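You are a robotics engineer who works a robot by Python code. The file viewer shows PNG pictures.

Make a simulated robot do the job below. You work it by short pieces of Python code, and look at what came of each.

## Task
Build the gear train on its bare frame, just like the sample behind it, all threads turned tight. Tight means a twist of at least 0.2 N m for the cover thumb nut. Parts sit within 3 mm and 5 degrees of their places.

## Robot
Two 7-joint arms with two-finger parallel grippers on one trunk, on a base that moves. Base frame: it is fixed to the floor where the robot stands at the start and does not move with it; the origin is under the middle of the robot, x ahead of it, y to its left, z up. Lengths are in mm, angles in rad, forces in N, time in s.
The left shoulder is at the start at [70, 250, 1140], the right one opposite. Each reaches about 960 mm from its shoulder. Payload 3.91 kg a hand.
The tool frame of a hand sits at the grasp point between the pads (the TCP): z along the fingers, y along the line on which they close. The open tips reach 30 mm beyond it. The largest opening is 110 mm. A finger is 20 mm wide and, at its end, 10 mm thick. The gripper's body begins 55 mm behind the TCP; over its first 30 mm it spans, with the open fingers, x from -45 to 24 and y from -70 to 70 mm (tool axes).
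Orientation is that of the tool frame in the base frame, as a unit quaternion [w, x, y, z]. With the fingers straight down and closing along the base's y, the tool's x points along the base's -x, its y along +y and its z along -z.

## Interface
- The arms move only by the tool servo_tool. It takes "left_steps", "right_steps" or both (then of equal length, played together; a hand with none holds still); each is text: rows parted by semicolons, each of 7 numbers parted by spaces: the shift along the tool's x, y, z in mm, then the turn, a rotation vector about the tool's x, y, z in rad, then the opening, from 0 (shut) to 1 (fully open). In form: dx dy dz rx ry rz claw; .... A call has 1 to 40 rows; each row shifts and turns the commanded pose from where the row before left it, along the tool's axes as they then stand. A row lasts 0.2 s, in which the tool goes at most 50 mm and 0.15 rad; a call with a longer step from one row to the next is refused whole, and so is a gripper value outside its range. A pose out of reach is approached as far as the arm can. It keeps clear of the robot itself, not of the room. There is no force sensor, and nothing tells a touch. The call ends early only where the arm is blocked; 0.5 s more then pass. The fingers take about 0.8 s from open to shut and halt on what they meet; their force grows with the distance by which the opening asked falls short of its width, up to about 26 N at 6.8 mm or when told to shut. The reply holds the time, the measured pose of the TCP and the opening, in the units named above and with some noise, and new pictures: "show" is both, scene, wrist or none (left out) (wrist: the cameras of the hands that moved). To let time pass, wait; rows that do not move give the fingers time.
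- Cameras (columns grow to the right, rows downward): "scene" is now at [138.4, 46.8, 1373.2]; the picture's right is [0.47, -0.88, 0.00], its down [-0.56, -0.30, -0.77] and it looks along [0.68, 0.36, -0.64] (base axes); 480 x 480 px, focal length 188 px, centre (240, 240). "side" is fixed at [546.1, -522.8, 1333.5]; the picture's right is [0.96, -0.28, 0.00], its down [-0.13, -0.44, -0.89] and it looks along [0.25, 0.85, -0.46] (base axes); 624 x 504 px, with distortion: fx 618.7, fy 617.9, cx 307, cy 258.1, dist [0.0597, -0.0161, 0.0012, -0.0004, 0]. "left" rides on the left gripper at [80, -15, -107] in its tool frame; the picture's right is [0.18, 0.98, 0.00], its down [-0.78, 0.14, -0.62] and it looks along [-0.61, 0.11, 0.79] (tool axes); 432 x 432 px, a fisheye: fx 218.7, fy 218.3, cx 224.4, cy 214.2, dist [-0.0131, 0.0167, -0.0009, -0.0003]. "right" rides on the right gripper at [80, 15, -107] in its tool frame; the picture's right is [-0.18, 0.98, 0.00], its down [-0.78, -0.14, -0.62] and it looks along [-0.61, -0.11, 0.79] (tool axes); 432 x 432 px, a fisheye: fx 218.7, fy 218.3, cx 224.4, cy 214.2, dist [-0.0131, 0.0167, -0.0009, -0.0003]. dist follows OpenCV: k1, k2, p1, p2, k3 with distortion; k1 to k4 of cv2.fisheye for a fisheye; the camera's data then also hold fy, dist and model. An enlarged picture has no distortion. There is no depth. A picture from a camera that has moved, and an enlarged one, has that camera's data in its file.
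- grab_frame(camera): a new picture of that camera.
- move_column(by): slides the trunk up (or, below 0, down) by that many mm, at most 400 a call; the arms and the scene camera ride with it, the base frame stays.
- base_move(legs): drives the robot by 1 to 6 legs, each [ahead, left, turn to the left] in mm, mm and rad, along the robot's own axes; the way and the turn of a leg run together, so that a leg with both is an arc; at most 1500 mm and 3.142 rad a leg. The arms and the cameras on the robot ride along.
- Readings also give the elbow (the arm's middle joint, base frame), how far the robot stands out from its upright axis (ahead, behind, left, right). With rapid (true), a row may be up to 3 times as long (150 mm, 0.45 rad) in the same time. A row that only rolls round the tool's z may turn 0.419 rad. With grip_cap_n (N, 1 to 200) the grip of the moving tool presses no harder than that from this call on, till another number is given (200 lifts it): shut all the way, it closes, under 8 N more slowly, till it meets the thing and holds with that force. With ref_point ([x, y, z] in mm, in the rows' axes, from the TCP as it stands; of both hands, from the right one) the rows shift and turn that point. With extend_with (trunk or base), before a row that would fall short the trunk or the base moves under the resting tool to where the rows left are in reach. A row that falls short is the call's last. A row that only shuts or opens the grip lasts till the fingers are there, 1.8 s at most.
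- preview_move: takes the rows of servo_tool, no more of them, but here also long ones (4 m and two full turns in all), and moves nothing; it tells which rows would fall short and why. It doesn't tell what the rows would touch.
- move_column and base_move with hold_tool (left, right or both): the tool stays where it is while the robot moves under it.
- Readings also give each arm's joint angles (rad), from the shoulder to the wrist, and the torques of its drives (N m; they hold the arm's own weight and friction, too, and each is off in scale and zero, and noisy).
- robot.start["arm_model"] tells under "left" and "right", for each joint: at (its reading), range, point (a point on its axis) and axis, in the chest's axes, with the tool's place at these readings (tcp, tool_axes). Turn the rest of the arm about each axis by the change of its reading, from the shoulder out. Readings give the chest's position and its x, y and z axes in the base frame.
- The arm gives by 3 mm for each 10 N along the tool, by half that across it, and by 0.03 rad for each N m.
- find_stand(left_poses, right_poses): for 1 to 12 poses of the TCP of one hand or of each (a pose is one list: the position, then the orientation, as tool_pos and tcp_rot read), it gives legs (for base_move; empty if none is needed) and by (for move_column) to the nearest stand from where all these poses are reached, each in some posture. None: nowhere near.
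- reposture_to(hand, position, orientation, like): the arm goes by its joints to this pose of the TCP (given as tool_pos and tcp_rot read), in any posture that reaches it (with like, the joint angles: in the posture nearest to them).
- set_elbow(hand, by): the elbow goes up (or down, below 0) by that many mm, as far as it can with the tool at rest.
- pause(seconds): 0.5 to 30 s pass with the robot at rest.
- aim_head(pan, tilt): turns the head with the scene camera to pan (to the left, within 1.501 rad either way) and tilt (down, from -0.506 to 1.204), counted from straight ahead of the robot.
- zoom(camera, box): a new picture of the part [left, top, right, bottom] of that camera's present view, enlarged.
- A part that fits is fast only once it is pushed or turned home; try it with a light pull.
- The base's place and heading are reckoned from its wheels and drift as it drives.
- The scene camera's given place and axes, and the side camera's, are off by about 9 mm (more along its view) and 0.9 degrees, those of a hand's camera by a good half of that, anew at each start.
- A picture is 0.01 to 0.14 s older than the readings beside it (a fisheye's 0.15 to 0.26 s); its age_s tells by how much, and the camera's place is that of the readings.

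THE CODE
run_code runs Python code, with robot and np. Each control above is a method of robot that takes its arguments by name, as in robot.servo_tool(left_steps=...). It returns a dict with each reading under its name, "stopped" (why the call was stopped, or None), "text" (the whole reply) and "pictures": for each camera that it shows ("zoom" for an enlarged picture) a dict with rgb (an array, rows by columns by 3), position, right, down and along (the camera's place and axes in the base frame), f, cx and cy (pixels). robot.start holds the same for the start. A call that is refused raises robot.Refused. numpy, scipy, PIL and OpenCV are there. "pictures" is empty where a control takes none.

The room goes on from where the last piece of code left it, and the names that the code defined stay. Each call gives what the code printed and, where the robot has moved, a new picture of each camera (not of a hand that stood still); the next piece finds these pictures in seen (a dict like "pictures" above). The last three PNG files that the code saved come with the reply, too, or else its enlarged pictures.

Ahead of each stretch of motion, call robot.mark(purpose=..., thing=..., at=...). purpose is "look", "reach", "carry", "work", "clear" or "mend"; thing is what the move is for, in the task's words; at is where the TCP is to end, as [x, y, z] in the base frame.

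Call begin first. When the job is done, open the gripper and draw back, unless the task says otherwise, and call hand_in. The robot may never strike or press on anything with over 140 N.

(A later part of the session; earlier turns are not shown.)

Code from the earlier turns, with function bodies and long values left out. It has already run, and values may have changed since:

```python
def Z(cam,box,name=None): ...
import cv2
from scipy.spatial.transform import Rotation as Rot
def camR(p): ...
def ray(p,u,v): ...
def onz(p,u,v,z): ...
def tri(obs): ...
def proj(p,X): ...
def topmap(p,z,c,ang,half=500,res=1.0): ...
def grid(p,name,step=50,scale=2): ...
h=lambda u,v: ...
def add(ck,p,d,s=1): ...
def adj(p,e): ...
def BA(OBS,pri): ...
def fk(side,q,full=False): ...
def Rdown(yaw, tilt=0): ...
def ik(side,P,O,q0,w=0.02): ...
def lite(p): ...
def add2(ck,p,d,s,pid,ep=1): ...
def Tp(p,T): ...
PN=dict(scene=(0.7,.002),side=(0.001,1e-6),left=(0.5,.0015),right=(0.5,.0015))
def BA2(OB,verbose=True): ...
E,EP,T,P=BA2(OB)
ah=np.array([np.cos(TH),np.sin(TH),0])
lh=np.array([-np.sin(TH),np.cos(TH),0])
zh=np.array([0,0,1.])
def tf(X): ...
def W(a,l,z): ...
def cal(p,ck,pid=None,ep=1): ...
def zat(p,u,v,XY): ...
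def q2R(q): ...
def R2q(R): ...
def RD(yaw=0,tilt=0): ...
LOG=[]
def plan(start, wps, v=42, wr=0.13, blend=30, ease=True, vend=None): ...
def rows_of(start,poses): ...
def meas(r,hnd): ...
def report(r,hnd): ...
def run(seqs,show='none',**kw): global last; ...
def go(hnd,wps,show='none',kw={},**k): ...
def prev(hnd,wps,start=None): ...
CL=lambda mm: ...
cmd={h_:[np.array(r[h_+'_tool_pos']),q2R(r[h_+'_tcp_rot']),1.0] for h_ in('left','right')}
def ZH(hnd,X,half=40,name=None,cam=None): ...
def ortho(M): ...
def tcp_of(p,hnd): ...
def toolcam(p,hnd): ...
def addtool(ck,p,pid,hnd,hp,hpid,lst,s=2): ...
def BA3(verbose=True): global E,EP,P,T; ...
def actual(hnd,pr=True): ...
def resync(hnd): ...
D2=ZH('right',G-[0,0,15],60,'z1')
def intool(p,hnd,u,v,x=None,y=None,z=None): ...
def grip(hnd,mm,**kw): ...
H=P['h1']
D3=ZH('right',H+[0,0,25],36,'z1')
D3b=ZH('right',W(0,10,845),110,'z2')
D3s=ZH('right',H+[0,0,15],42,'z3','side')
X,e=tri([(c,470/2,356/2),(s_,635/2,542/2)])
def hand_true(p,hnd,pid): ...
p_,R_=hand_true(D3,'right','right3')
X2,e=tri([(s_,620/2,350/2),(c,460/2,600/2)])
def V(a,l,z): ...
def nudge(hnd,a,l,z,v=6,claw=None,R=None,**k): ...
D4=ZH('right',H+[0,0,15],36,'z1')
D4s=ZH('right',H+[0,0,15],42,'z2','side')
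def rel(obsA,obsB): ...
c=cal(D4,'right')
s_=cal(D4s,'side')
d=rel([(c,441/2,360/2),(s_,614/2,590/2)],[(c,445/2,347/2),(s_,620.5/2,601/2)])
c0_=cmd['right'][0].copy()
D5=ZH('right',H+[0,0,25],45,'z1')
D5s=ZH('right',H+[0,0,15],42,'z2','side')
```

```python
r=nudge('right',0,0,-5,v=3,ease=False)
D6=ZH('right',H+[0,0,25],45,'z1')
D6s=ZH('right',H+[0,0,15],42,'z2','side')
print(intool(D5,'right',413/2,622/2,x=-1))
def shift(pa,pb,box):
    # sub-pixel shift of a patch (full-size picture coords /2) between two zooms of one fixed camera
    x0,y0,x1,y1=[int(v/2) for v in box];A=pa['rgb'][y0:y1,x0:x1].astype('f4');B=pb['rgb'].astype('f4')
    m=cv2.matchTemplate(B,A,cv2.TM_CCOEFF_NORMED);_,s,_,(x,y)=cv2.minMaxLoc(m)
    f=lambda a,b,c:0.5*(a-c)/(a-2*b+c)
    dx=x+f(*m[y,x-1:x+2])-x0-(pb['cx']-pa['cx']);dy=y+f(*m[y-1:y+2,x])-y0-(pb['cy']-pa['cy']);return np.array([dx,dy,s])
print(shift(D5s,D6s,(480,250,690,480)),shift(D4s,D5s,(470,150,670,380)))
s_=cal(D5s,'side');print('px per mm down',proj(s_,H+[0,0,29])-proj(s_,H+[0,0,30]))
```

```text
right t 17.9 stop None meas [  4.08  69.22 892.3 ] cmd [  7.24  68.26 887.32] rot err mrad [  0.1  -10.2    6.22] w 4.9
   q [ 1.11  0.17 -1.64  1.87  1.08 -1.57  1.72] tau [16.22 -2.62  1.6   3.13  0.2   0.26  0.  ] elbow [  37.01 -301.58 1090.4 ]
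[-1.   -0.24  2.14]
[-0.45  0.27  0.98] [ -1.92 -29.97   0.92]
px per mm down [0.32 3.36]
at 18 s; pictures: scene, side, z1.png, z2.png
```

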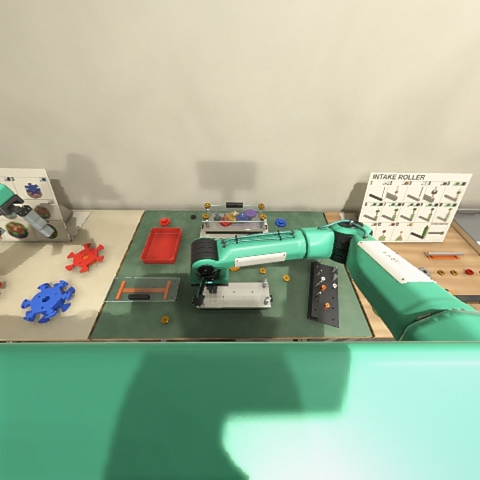

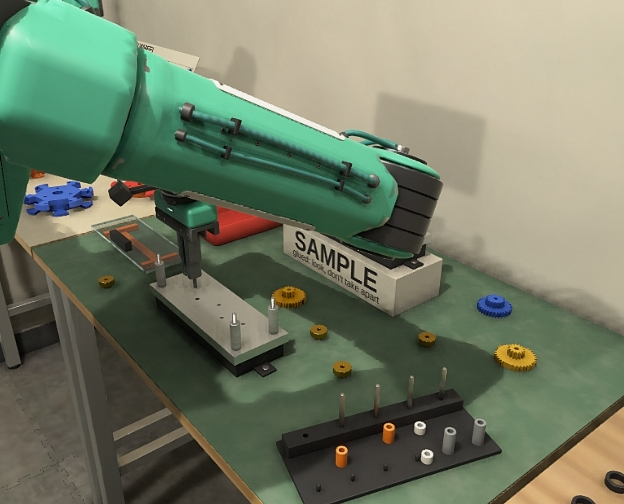

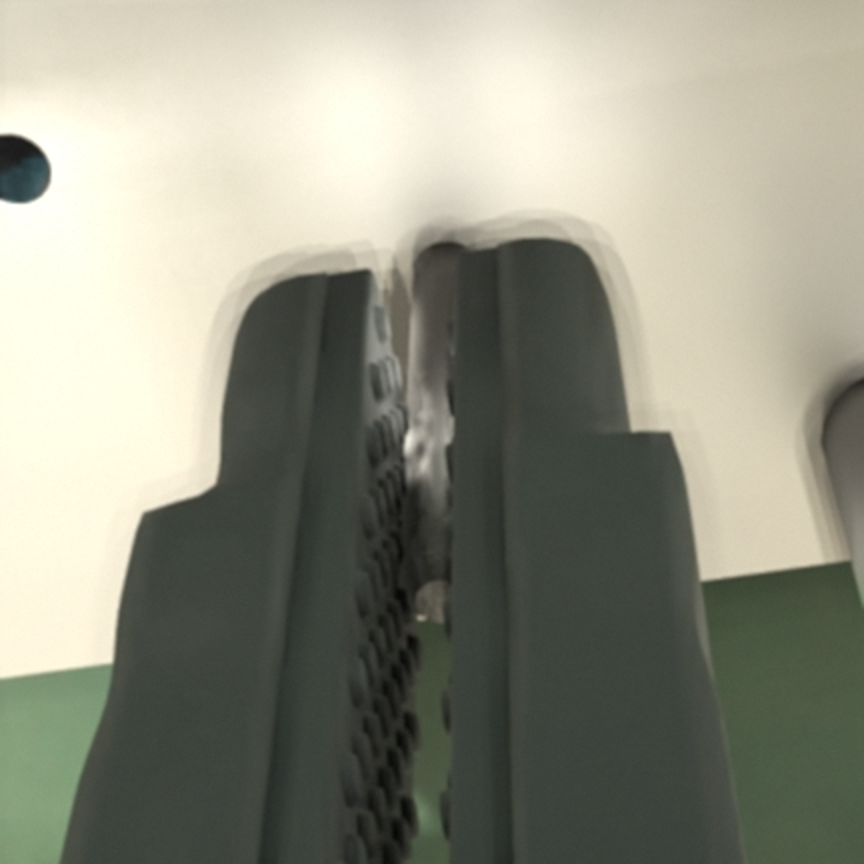

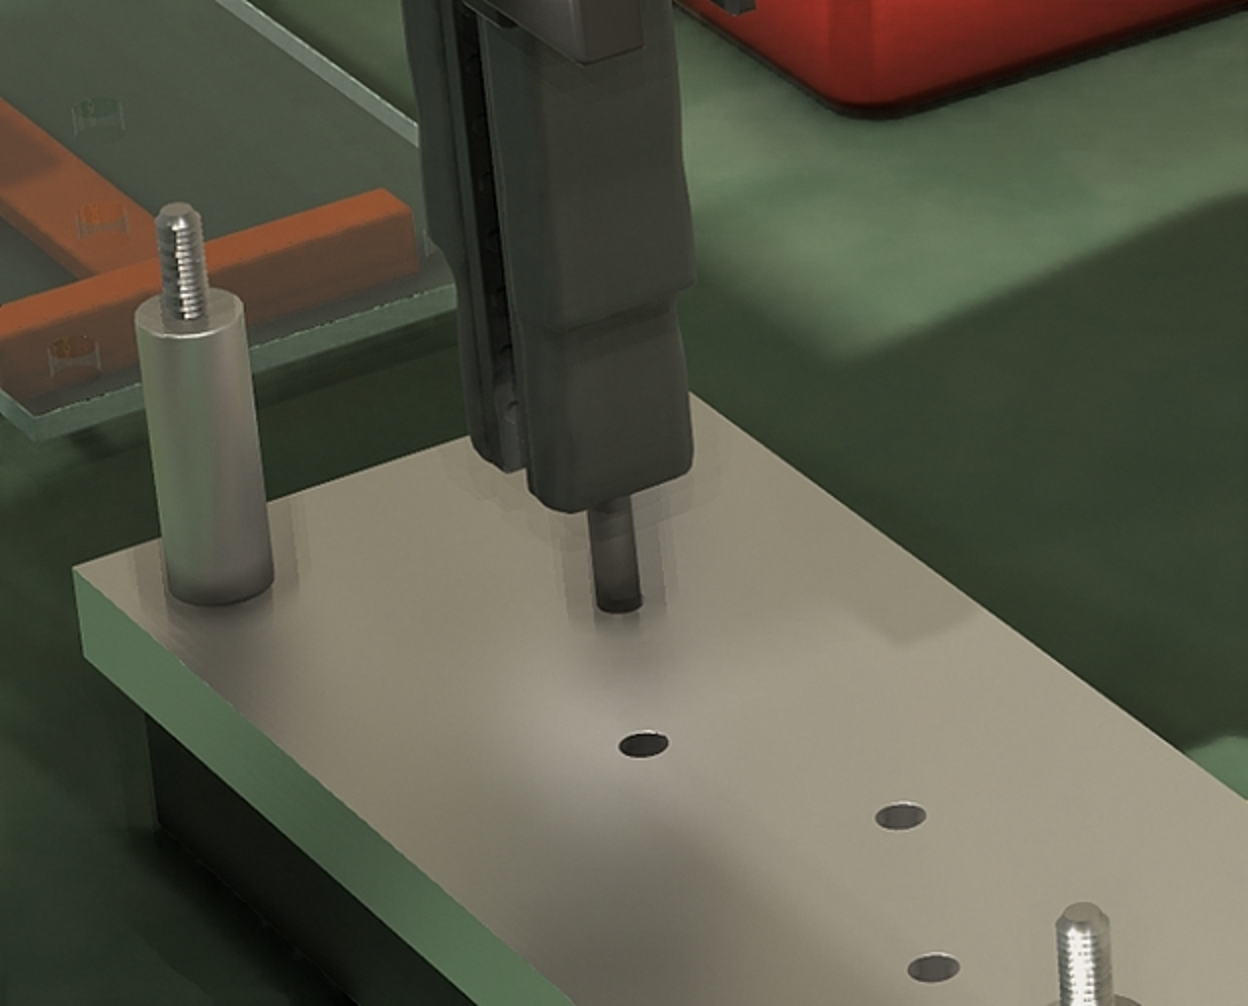

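```python
r=nudge('right',0,0,9,v=4,ease=False)
D7s=ZH('right',H+[0,0,15],42,'z2','side')
print(shift(D6s,D7s,(480,250,690,480)))
```

```text
right t 18.8 stop None meas [  4.17  69.72 893.9 ] cmd [  7.24  68.26 896.32] rot err mrad [ 2.43 -8.61  4.25] w 4.8
   q [ 1.11  0.17 -1.64  1.88  1.09 -1.58  1.72] tau [25.54 -3.31  7.97  6.47  0.48 -0.11 -0.1 ] elbow [  37.01 -301.58 1090.4 ]
[-0.24 -2.73  0.98]
at 19 s; pictures: scene, side, z2.png
```

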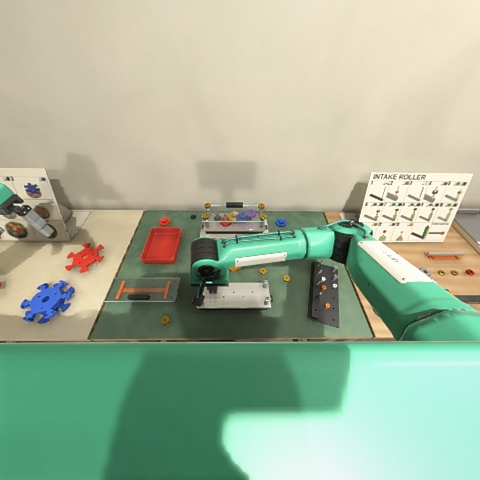

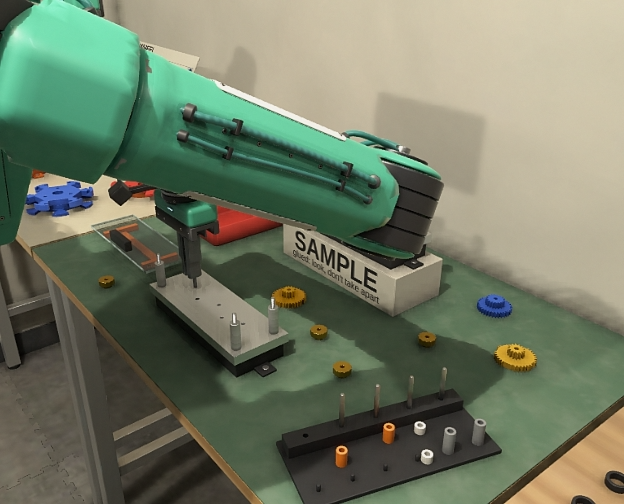

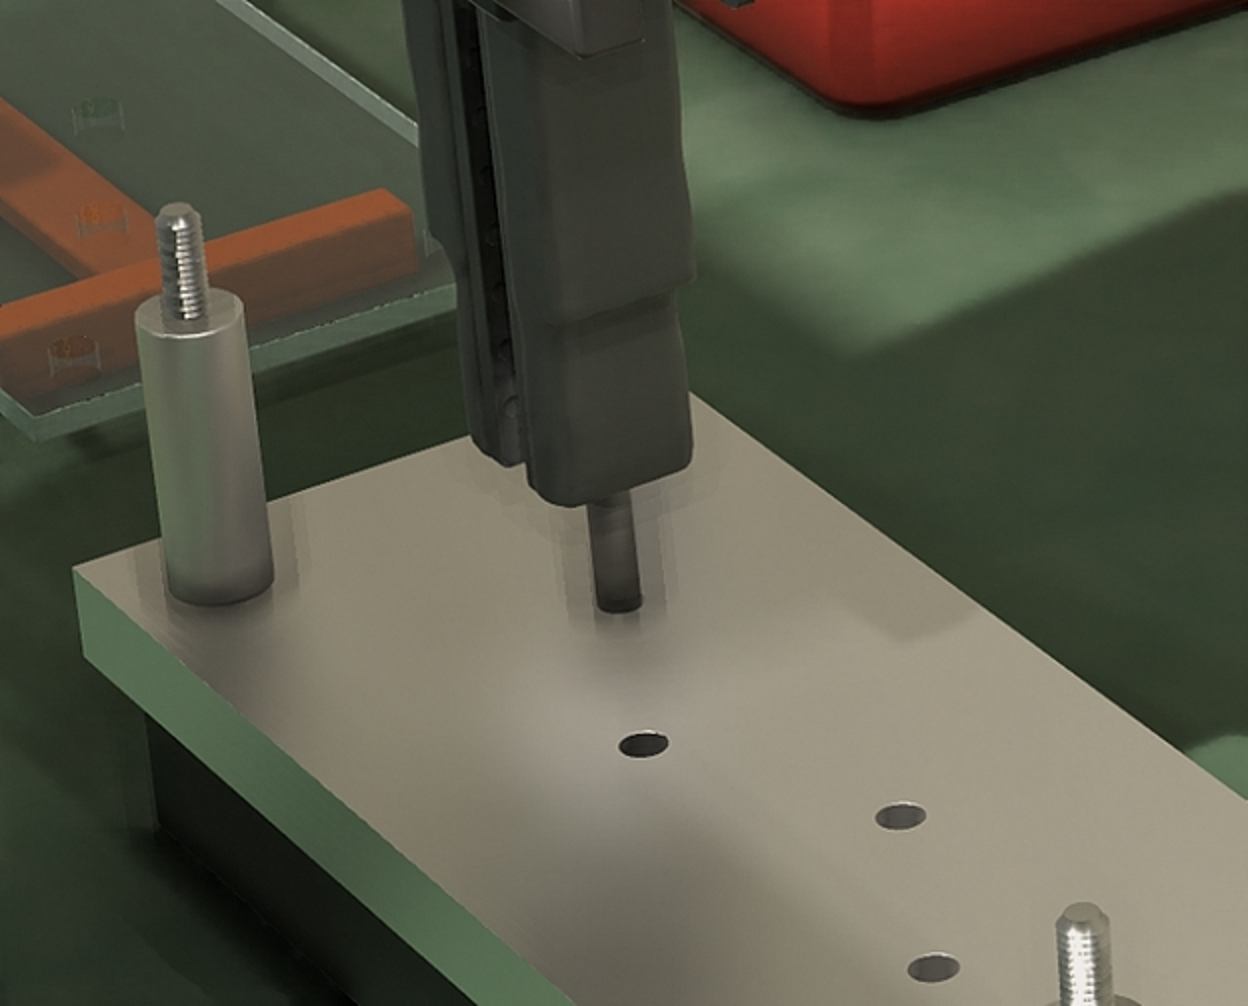

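```python
r=nudge('right',0,0,2,v=4,ease=False)
D8s=ZH('right',H+[0,0,15],42,None,'side')
D8=ZH('right',H+[0,0,25],45,'z1')
print(shift(D6s,D8s,(480,250,690,480)))
```

```text
right t 19.3 stop None meas [  4.47  68.31 895.8 ] cmd [  7.24  68.26 898.32] rot err mrad [  2.06 -10.57   4.25] w 4.8
   q [ 1.11  0.17 -1.64  1.88  1.09 -1.58  1.72] tau [26.01 -2.84  8.32  7.62  0.6  -0.21  0.1 ] elbow [  37.44 -301.32 1093.3 ]
[-1.01 -8.84  0.97]
at 19 s; pictures: scene, side, z1.png
```

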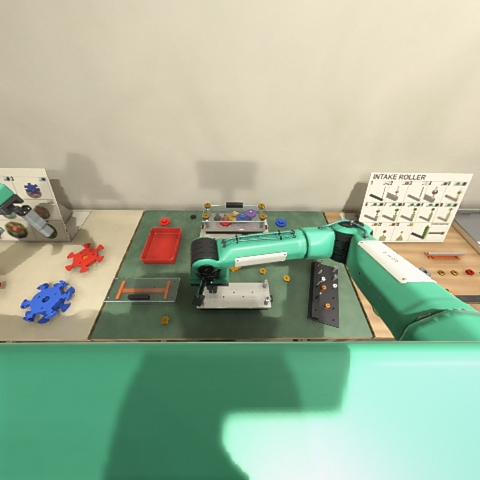

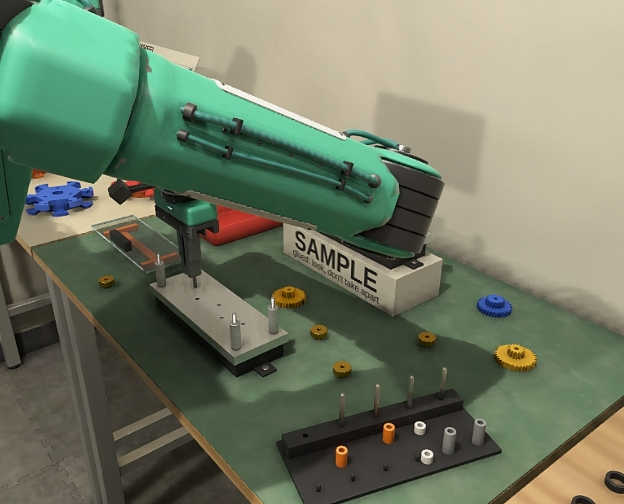

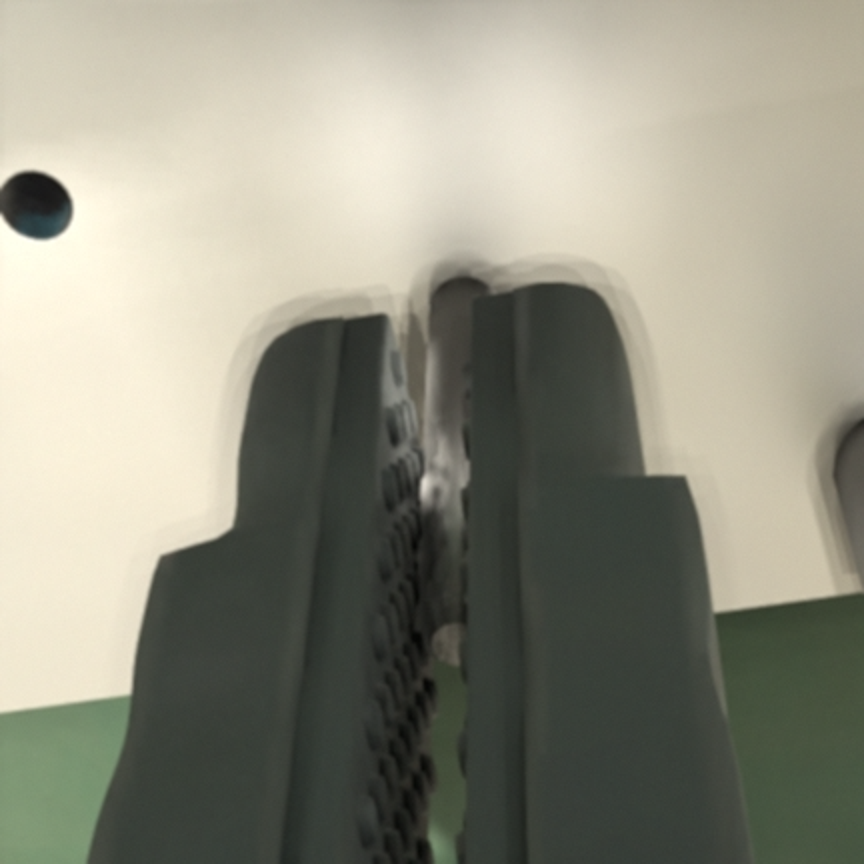

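```python
for D_,hole,top,h2 in((D6,(441,275),(430,601),(17,168)),(D5,(420,297),(412,623),(-3,192))):
    c=cal(D_,'right')
    for z in(838.5,839.5,840.5):
        A=onz(c,hole[0]/2,hole[1]/2,z);B=onz(c,h2[0]/2,h2[1]/2,z);zt=zat(c,top[0]/2,top[1]/2,A)
        print(z,'h1-h2',np.linalg.norm(A-B).round(2),np.linalg.norm(P['h1']-P['h2']).round(2),'top above plate',round(zt[0]-z,2),zt[1])
s_=cal(D5s,'side')
print('finger travel',(470-363)/2/3.36)
# shaft length from rack picture: finger and top
print(intool(D2,'right',442/2,470/2,x=-1),intool(D2,'right',442/2,470/2,x=0))
c=cal(D2,'right','right2b');A=onz(c,448/2,243/2,820.6);print(zat(c,442/2,470/2,A),tf(hand_true(D2,'right','right2b')[0]))
```

```text
838.5 h1-h2 37.38 37.97 top above plate 47.8 0.46
839.5 h1-h2 37.14 37.97 top above plate 47.5 0.46
840.5 h1-h2 36.91 37.97 top above plate 47.2 0.45
838.5 h1-h2 37.41 37.97 top above plate 48.09 0.4
839.5 h1-h2 37.17 37.97 top above plate 47.79 0.39
840.5 h1-h2 36.94 37.97 top above plate 47.49 0.39
finger travel 15.922619047619047
[-1.   -0.9   5.05] [ 0.   -0.68  3.63]
(np.float64(866.65), np.float64(0.15)) [ -51.46 -282.55  873.26]
at 19 s; pictures: none, as the robot has not moved
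```

```python
r=nudge('right',0,0,-15,v=5,ease=False)
D9s=ZH('right',H+[0,0,15],42,None,'side')
D9=ZH('right',H+[0,0,25],45,'z1')
print(shift(D6s,D9s,(480,250,690,480)))
r=nudge('right',0,0,14.5,v=6,ease=False)
D10s=ZH('right',H+[0,0,15],42,'z2','side')
print(shift(D6s,D10s,(480,250,690,480)))
```

```text
right t 20.3 stop None meas [  3.31  70.81 890.7 ] cmd [  7.24  68.26 883.32] rot err mrad [  3.28 -14.87   6.22] w 4.9
   q [ 1.12  0.16 -1.65  1.88  1.09 -1.56  1.72] tau [14.69  0.37 -0.38  0.84  0.28  0.33 -0.04] elbow [  38.3  -303.49 1097.5 ]
[-3.17  2.97  0.97]
right t 21.3 stop None meas [  3.67  69.81 894.2 ] cmd [  7.24  68.26 897.82] rot err mrad [ 2.81 -6.64  4.25] w 4.9
   q [ 1.12  0.17 -1.64  1.89  1.09 -1.57  1.72] tau [25.95 -1.3   8.92  7.27  0.35 -0.32 -0.08] elbow [  41.23 -302.61 1091.9 ]
[-2.66 -5.4   0.96]
at 21 s; pictures: scene, side, z1.png, z2.png
```

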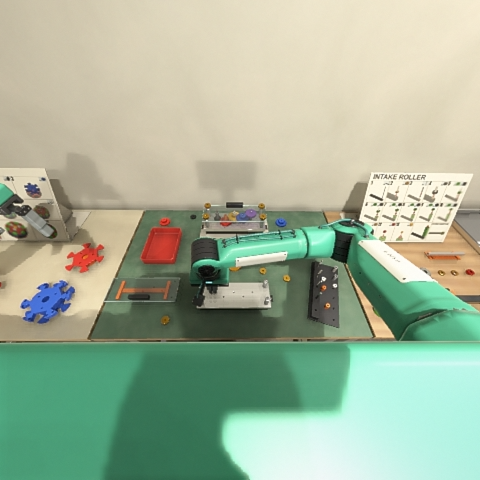

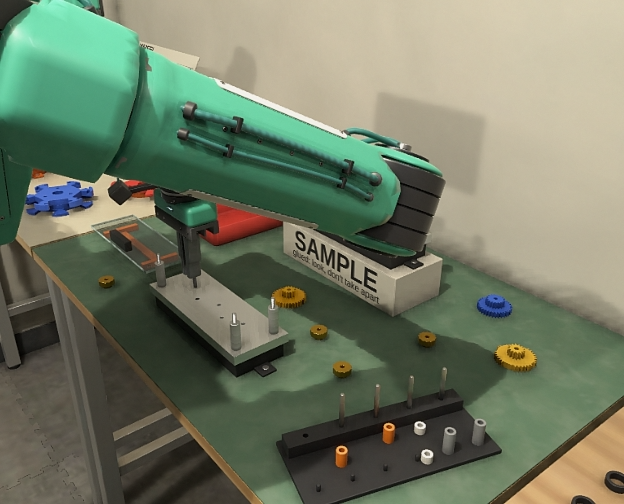

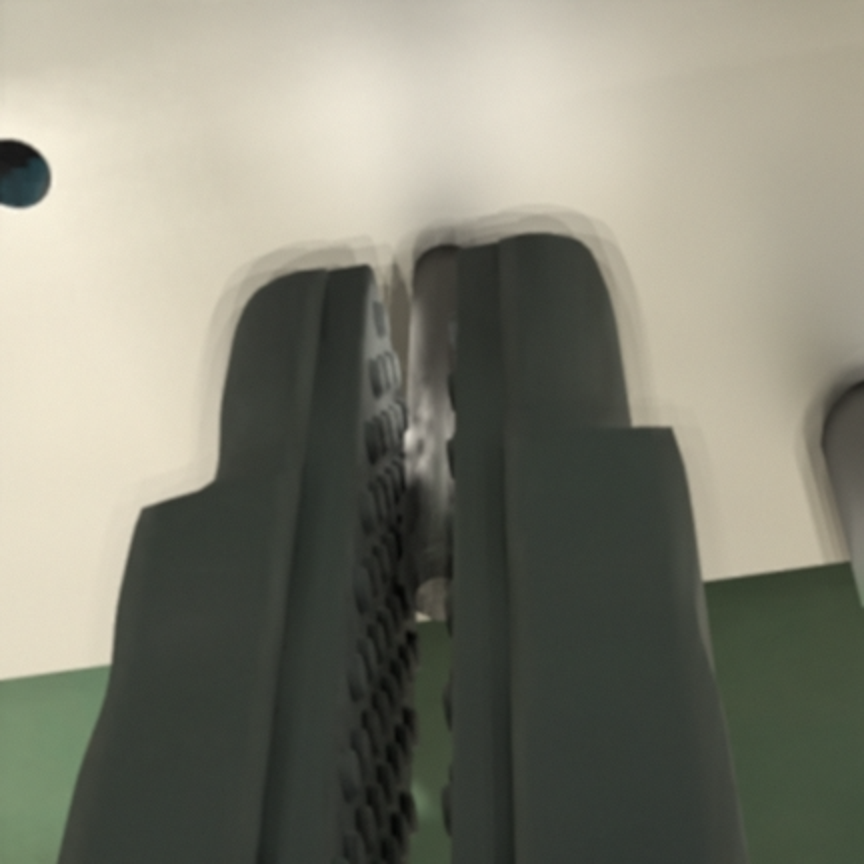

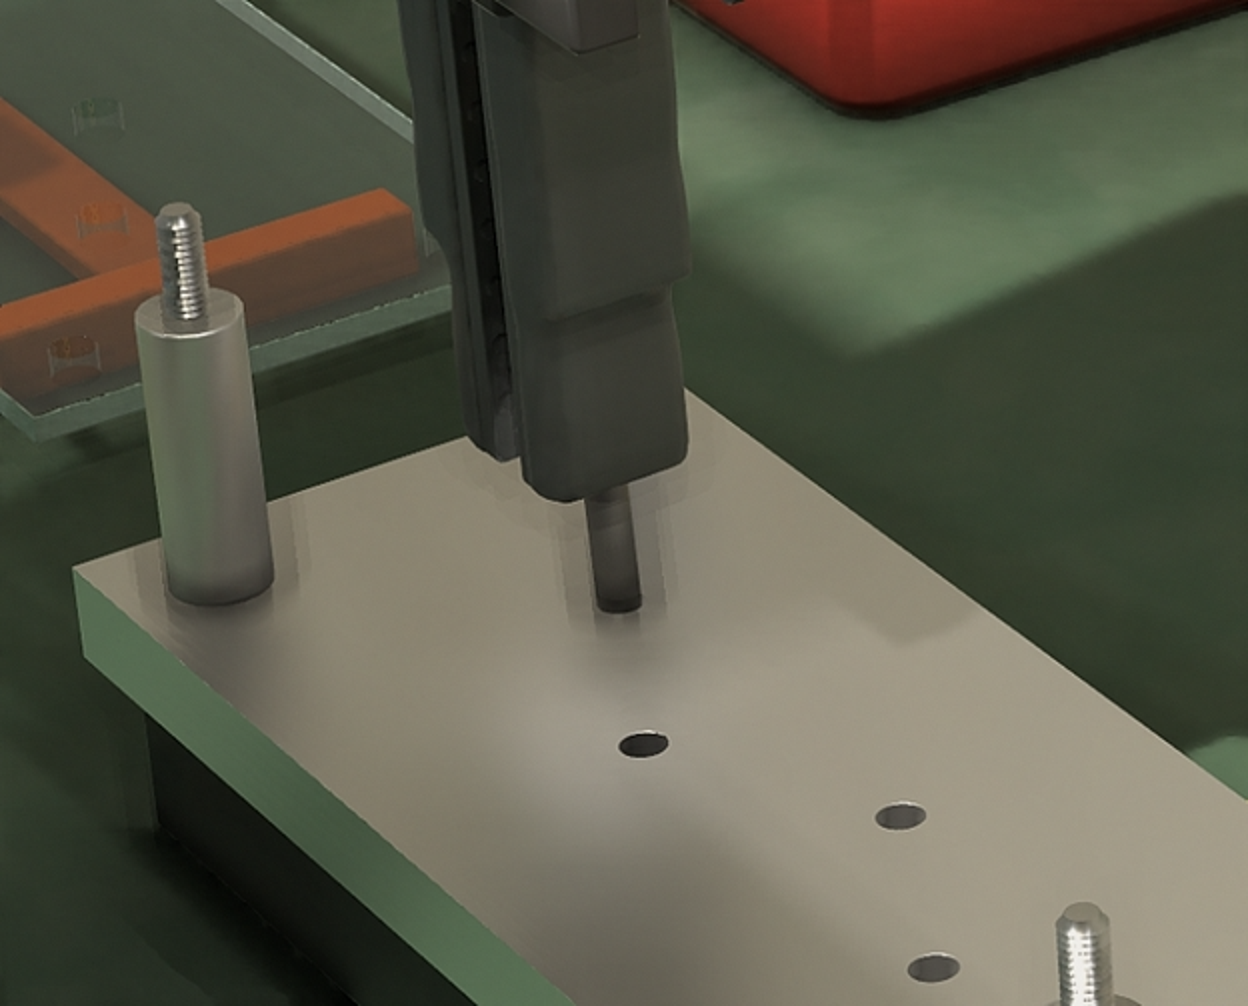

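```python
r=nudge('right',1,0,-4,v=4,ease=False)
def release(hnd,mm,n=2):
    c=cmd[hnd];return [[c[0],c[1],CL(mm)]]
def fetch_shaft(pn,hn,off=(-0.7,-2.6)):
    G=P[pn]+V(1.1,-0.5,5.5);c=cmd['right'];H=P[hn]
    robot.mark(purpose='clear',thing='shaft',at=list(c[0]+[0,0,50]))
    grip('right',20)
    robot.mark(purpose='reach',thing='shaft',at=list(G))
    up=c[0].copy();up[2]=950
    go('right',[(up,RD(),CL(20)),(np.r_[G[:2],950],RD(),CL(22)),(G,RD(),CL(22))],blend=28)
    pics=[ZH('right',G-[0,0,15],60),ZH('right',W(0,30,880),42,None,'side')]
    grip('right',0)
    Tg=H+V(off[0],off[1],73)
    robot.mark(purpose='carry',thing='shaft',at=list(H+[0,0,53]))
    go('right',[(np.r_[G[:2],985],RD(),0),(np.r_[Tg[:2],985],RD(),0),(Tg,RD(),0)],blend=36)
    return pics
pics=fetch_shaft('p2','h2')
H=P['h2']
grid(pics[0],'z0')
D4=ZH('right',H+[0,0,15],36,'z1')
D4s=ZH('right',H+[0,0,20],42,'z2','side')
```

```text
right t 22.1 stop None meas [  4.39  69.74 892.3 ] cmd [  8.24  68.26 893.82] rot err mrad [-1.12 -5.89  4.25] w 4.9
   q [ 1.12  0.17 -1.65  1.88  1.09 -1.57  1.72] tau [26.59 -3.75  7.91  6.24 -0.01 -0.08  0.03] elbow [  39.16 -301.57 1094.6 ]
right t 22.7 stop None meas [  4.09  69.53 892.5 ] cmd [  8.24  68.26 893.82] rot err mrad [-1.12 -5.89  4.25] w 19.9
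   q [ 1.12  0.17 -1.65  1.88  1.09 -1.57  1.72] tau [27.31 -3.57  9.26  5.21 -0.21 -0.06 -0.15] elbow [  39.16 -301.57 1094.6 ]
right t 26.2 stop None meas [  -7.08 -296.43  868.8 ] cmd [  -6.07 -297.31  873.19] rot err mrad [-5.52  3.08  8.18] w 21.6
   q [ 1.04  1.15 -1.65  2.23  1.04 -1.28  1.15] tau [17.73  6.97  7.08  6.79 -0.39  0.13 -0.09] elbow [-167.86 -610.   1176.2 ]
right t 26.8 stop None meas [  -8.1  -297.11  869.4 ] cmd [  -6.07 -297.31  873.19] rot err mrad [-0.37 -1.96  6.22] w 5.0
   q [ 1.04  1.16 -1.64  2.23  1.04 -1.28  1.15] tau [17.85  7.    7.76  5.12 -0.22  0.04 -0.19] elbow [-165.89 -614.   1180.9 ]
right t 30.4 stop None meas [-14.52  34.09 910.9 ] cmd [ -8.97  33.88 912.47] rot err mrad [-1.96  0.37  6.22] w 4.9
   q [ 1.15  0.25 -1.66  2.01  1.12 -1.58  1.77] tau [27.16 -1.92  9.12  5.87 -0.16 -0.02 -0.04] elbow [  39.88 -332.17 1108.  ]
at 30 s; pictures: scene, right, side, z0.png, z1.png, z2.png
```

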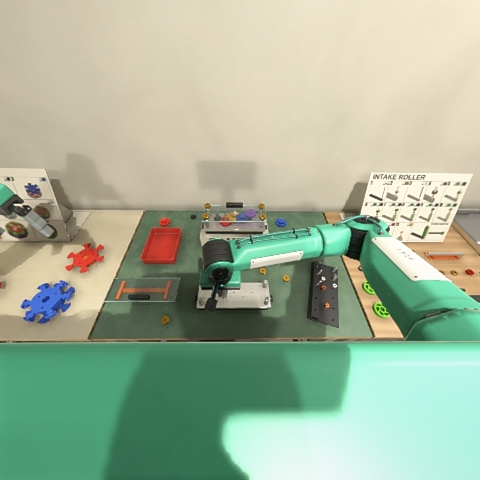

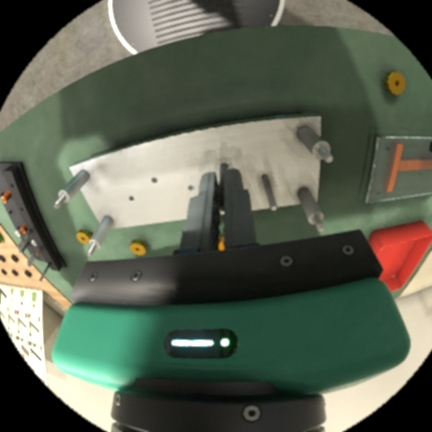

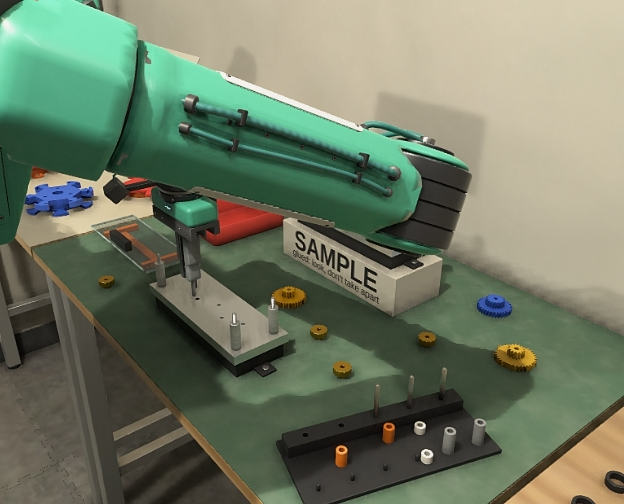

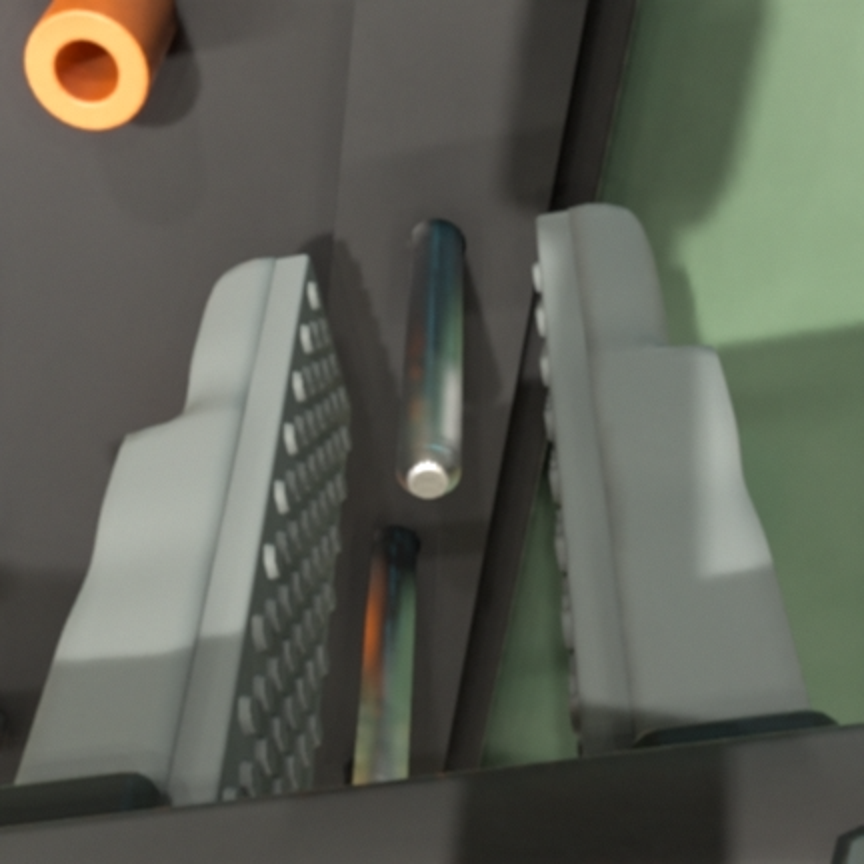

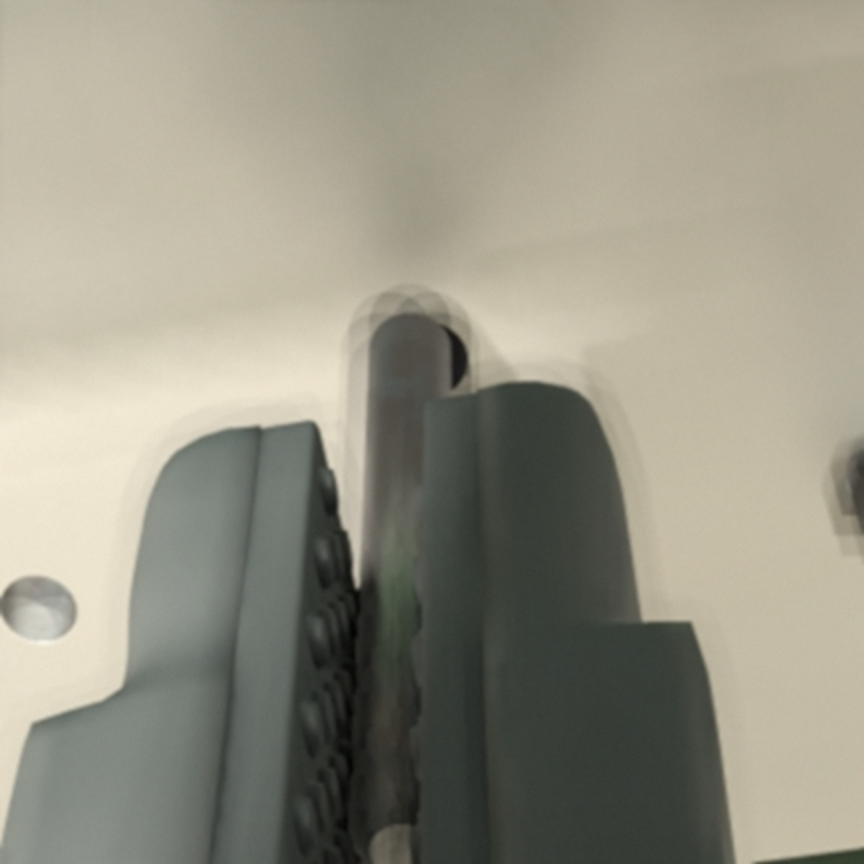

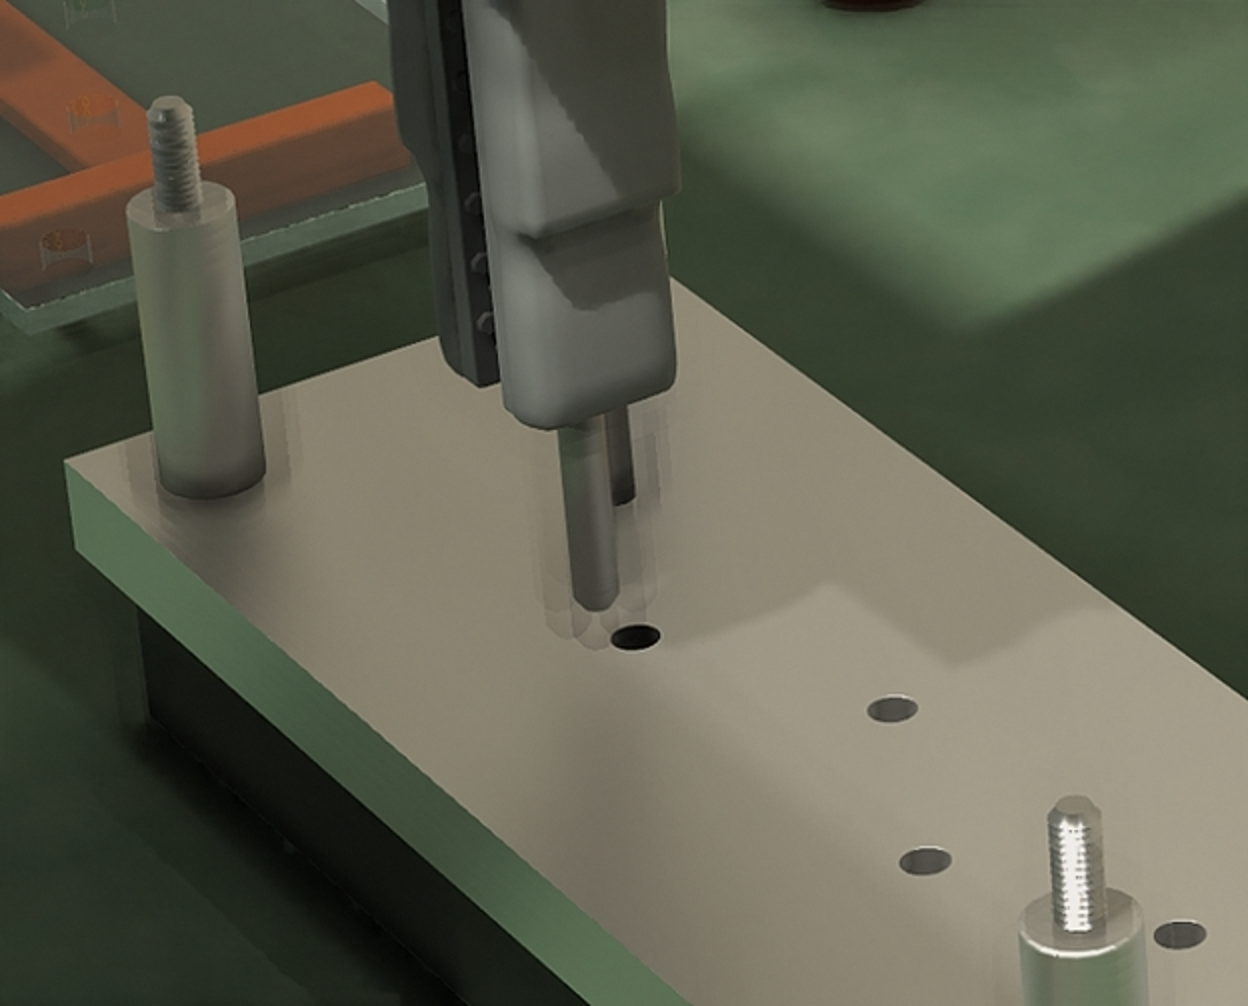

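```python
c=cal(D4,'right');s_=cal(D4s,'side')
d=rel([(c,411/2,335/2),(s_,597/2,604/2)],[(c,425/2,358/2),(s_,635.5/2,637/2)])
for L_,c_ in LOG: print(L_['t'],tf(L_['right_tool_pos'])-tf(c_['right'][0]),tf(c_['right'][0]),tf(L_['chest position']))
r=nudge('right',-d[0],-d[1],-d[2]+2,v=4,ease=False)
D4=ZH('right',H+[0,0,15],36,'z1')
D4s=ZH('right',H+[0,0,20],42,'z2','side')
```

```text
rel [-5.11 -0.13  6.82] [0.1 0.1] [0.1 0.1] target [ -8.47  36.1  839.71]
10.1 [-0.94 -3.21  2.7 ] [ -49.79 -283.41  912.  ] [-383.75   -1.4  1268.8 ]
11.1 [-2.61  1.25 -1.94] [ -49.14 -283.92  873.34] [-383.88   -1.45 1268.8 ]
11.7 [-1.62  0.75 -0.54] [ -49.14 -283.92  873.34] [-383.75   -1.4  1268.8 ]
15.3 [-1.23  0.85 -1.84] [  8.45  68.96 916.04] [-382.94    0.65 1268.2 ]
16.0 [-1.16  0.88 -2.64] [  6.75  68.06 910.54] [-382.91    0.74 1268.2 ]
17.3 [-2.92  0.75  0.08] [  7.24  68.26 892.32] [-383.35    0.7  1268.4 ]
17.9 [-3.16  0.96  4.98] [  7.24  68.26 887.32] [-383.91   -0.15 1269.1 ]
18.8 [-3.07  1.46 -2.42] [  7.24  68.26 896.32] [-382.42    0.87 1269.5 ]
19.3 [-2.77  0.05 -2.52] [  7.24  68.26 898.32] [-382.42    0.87 1269.7 ]
20.3 [-3.93  2.55  7.38] [  7.24  68.26 883.32] [-384.76    0.4  1268.9 ]
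21.3 [-3.57  1.55 -3.62] [  7.24  68.26 897.82] [-383.02    1.   1268.  ]
22.1 [-3.85  1.48 -1.52] [  8.24  68.26 893.82] [-383.35    0.7  1268.2 ]
22.7 [-4.14  1.27 -1.32] [  8.24  68.26 893.82] [-382.72    0.67 1269.6 ]
26.2 [-1.01  0.88 -4.39] [  -6.07 -297.31  873.19] [-382.96   -0.74 1270.8 ]
26.8 [-2.03  0.21 -3.79] [  -6.07 -297.31  873.19] [-383.18   -0.76 1270.7 ]
30.4 [-5.55  0.21 -1.57] [ -8.97  33.88 912.47] [-383.43    1.06 1268.5 ]
right t 31.0 stop None meas [ -8.15  34.16 905.6 ] cmd [ -3.85  34.02 907.65] rot err mrad [-1.96  0.37  6.22] w 4.9
   q [ 1.15  0.25 -1.66  1.99  1.11 -1.57  1.75] tau [26.15 -2.01  9.35  5.7  -0.4   0.06  0.07] elbow [  36.59 -332.6  1106.  ]
at 31 s; pictures: scene, right, side, z1.png, z2.png
```

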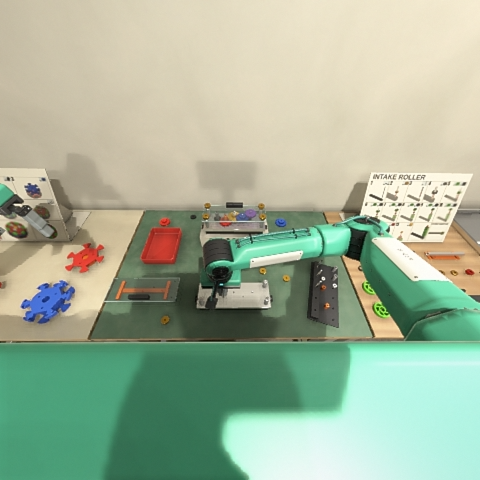

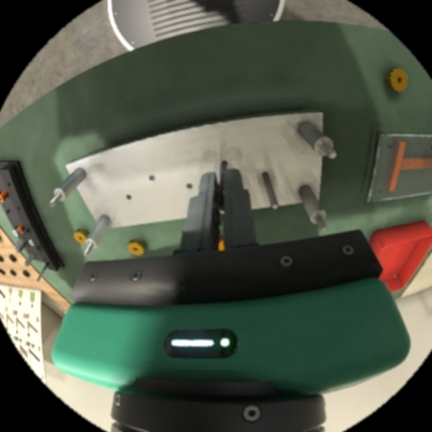

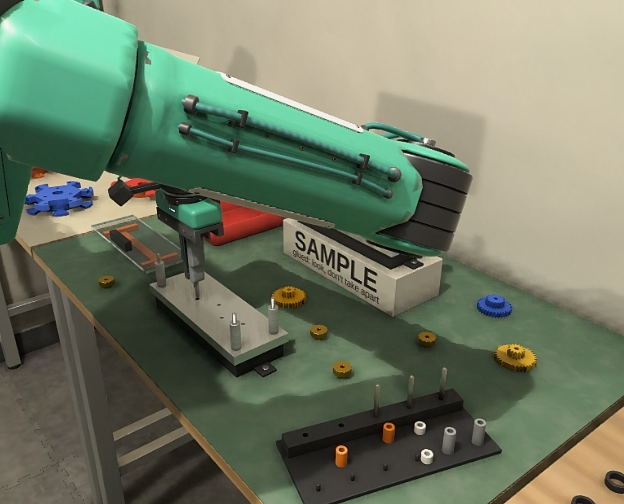

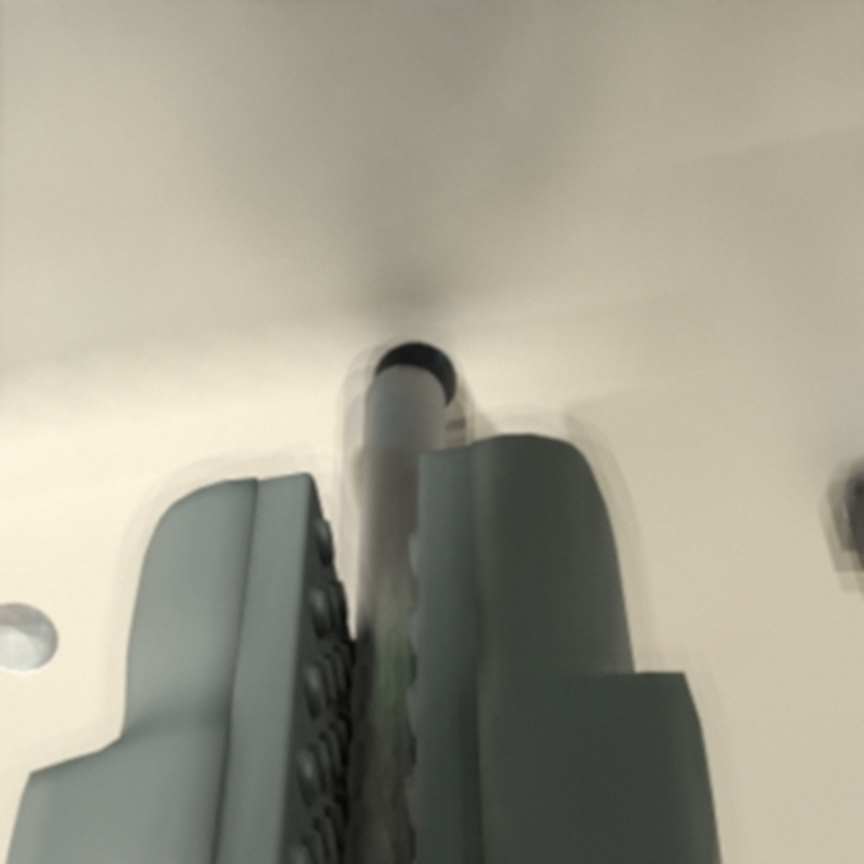

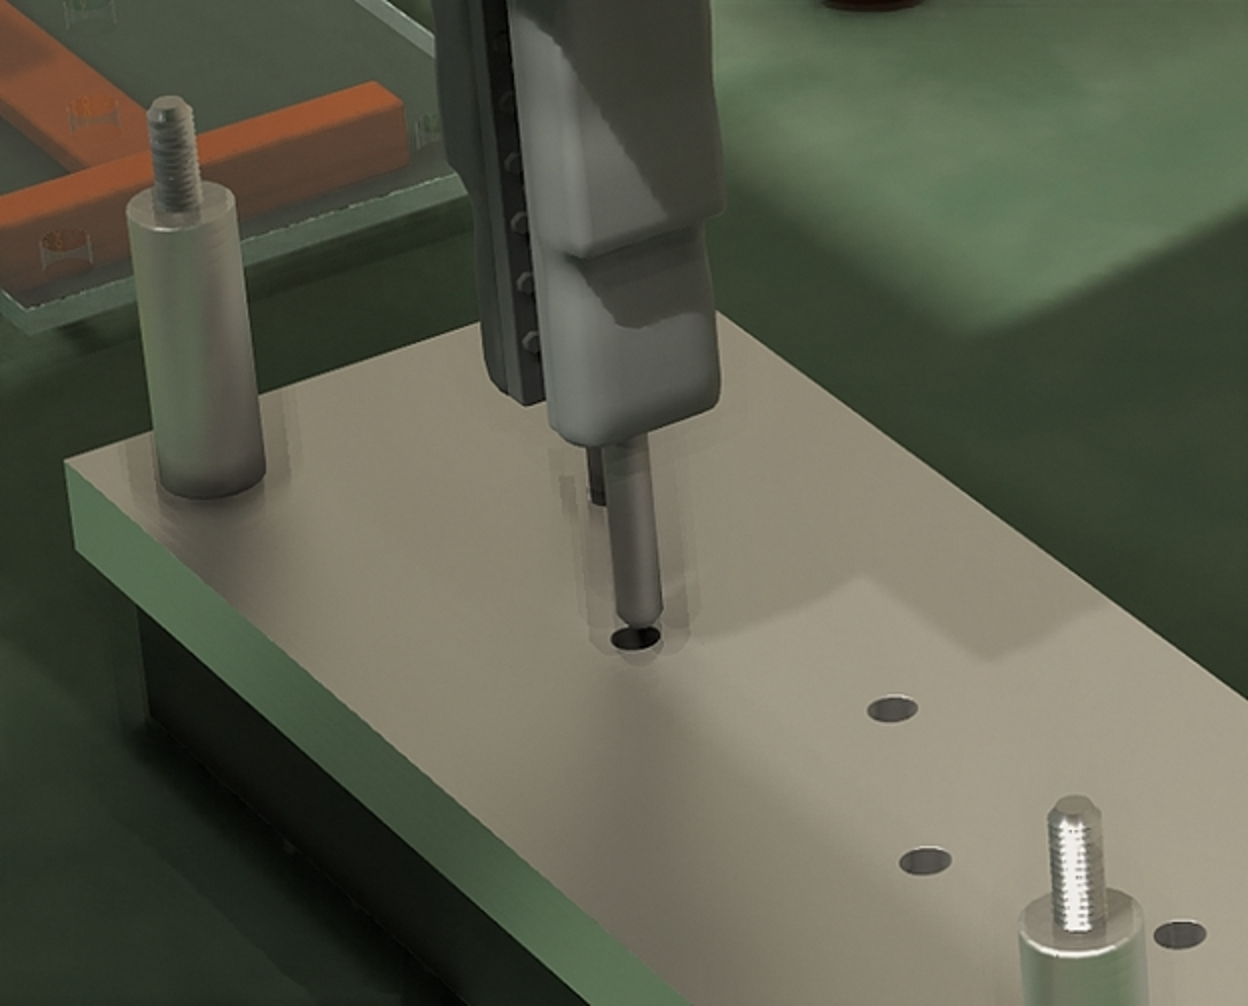

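```python
c=cal(D4,'right');s_=cal(D4s,'side')
d=rel([(c,405/2,386/2),(s_,640.5/2,622/2)],[(c,416/2,379/2),(s_,635.5/2,637/2)])
def insert(hnd,d,depth,v=5,lead=1.5):
    c0_=cmd[hnd][0].copy();R_=cmd[hnd][1];cl=cmd[hnd][2]
    p1_=c0_+V(-d[0],-d[1],min(0,-d[2]+lead));p2_=c0_+V(-d[0],-d[1],-d[2]-depth)
    s=plan(cmd[hnd],[(p1_,R_,cl)],v=4,ease=False);s=s+[s[-1]]
    s+=plan(s[-1],[(p2_,R_,cl)],v=v,ease=False)
    return run({hnd:s})
robot.mark(purpose='work',thing='shaft (press into its hole)',at=list(H+[0,0,53]))
r=insert('right',d,13.5+3)
D5s=ZH('right',H+[0,0,20],42,'z2','side')
```

```text
rel [-0.04 -0.82  2.27] [0.1 0.1] [0.7 0.7] target [ -8.11  35.44 840.36]
right t 32.5 stop None meas [ -9.05  35.7  889.1 ] cmd [ -3.81  34.84 888.88] rot err mrad [-3.56  2.71 10.53] w 4.9
   q [ 1.13  0.25 -1.68  1.97  1.09 -1.55  1.74] tau [24.72 -1.3   8.64  5.   -1.1   0.23 -0.17] elbow [  35.38 -331.58 1097.3 ]
at 33 s; pictures: scene, right, side, z2.png
```

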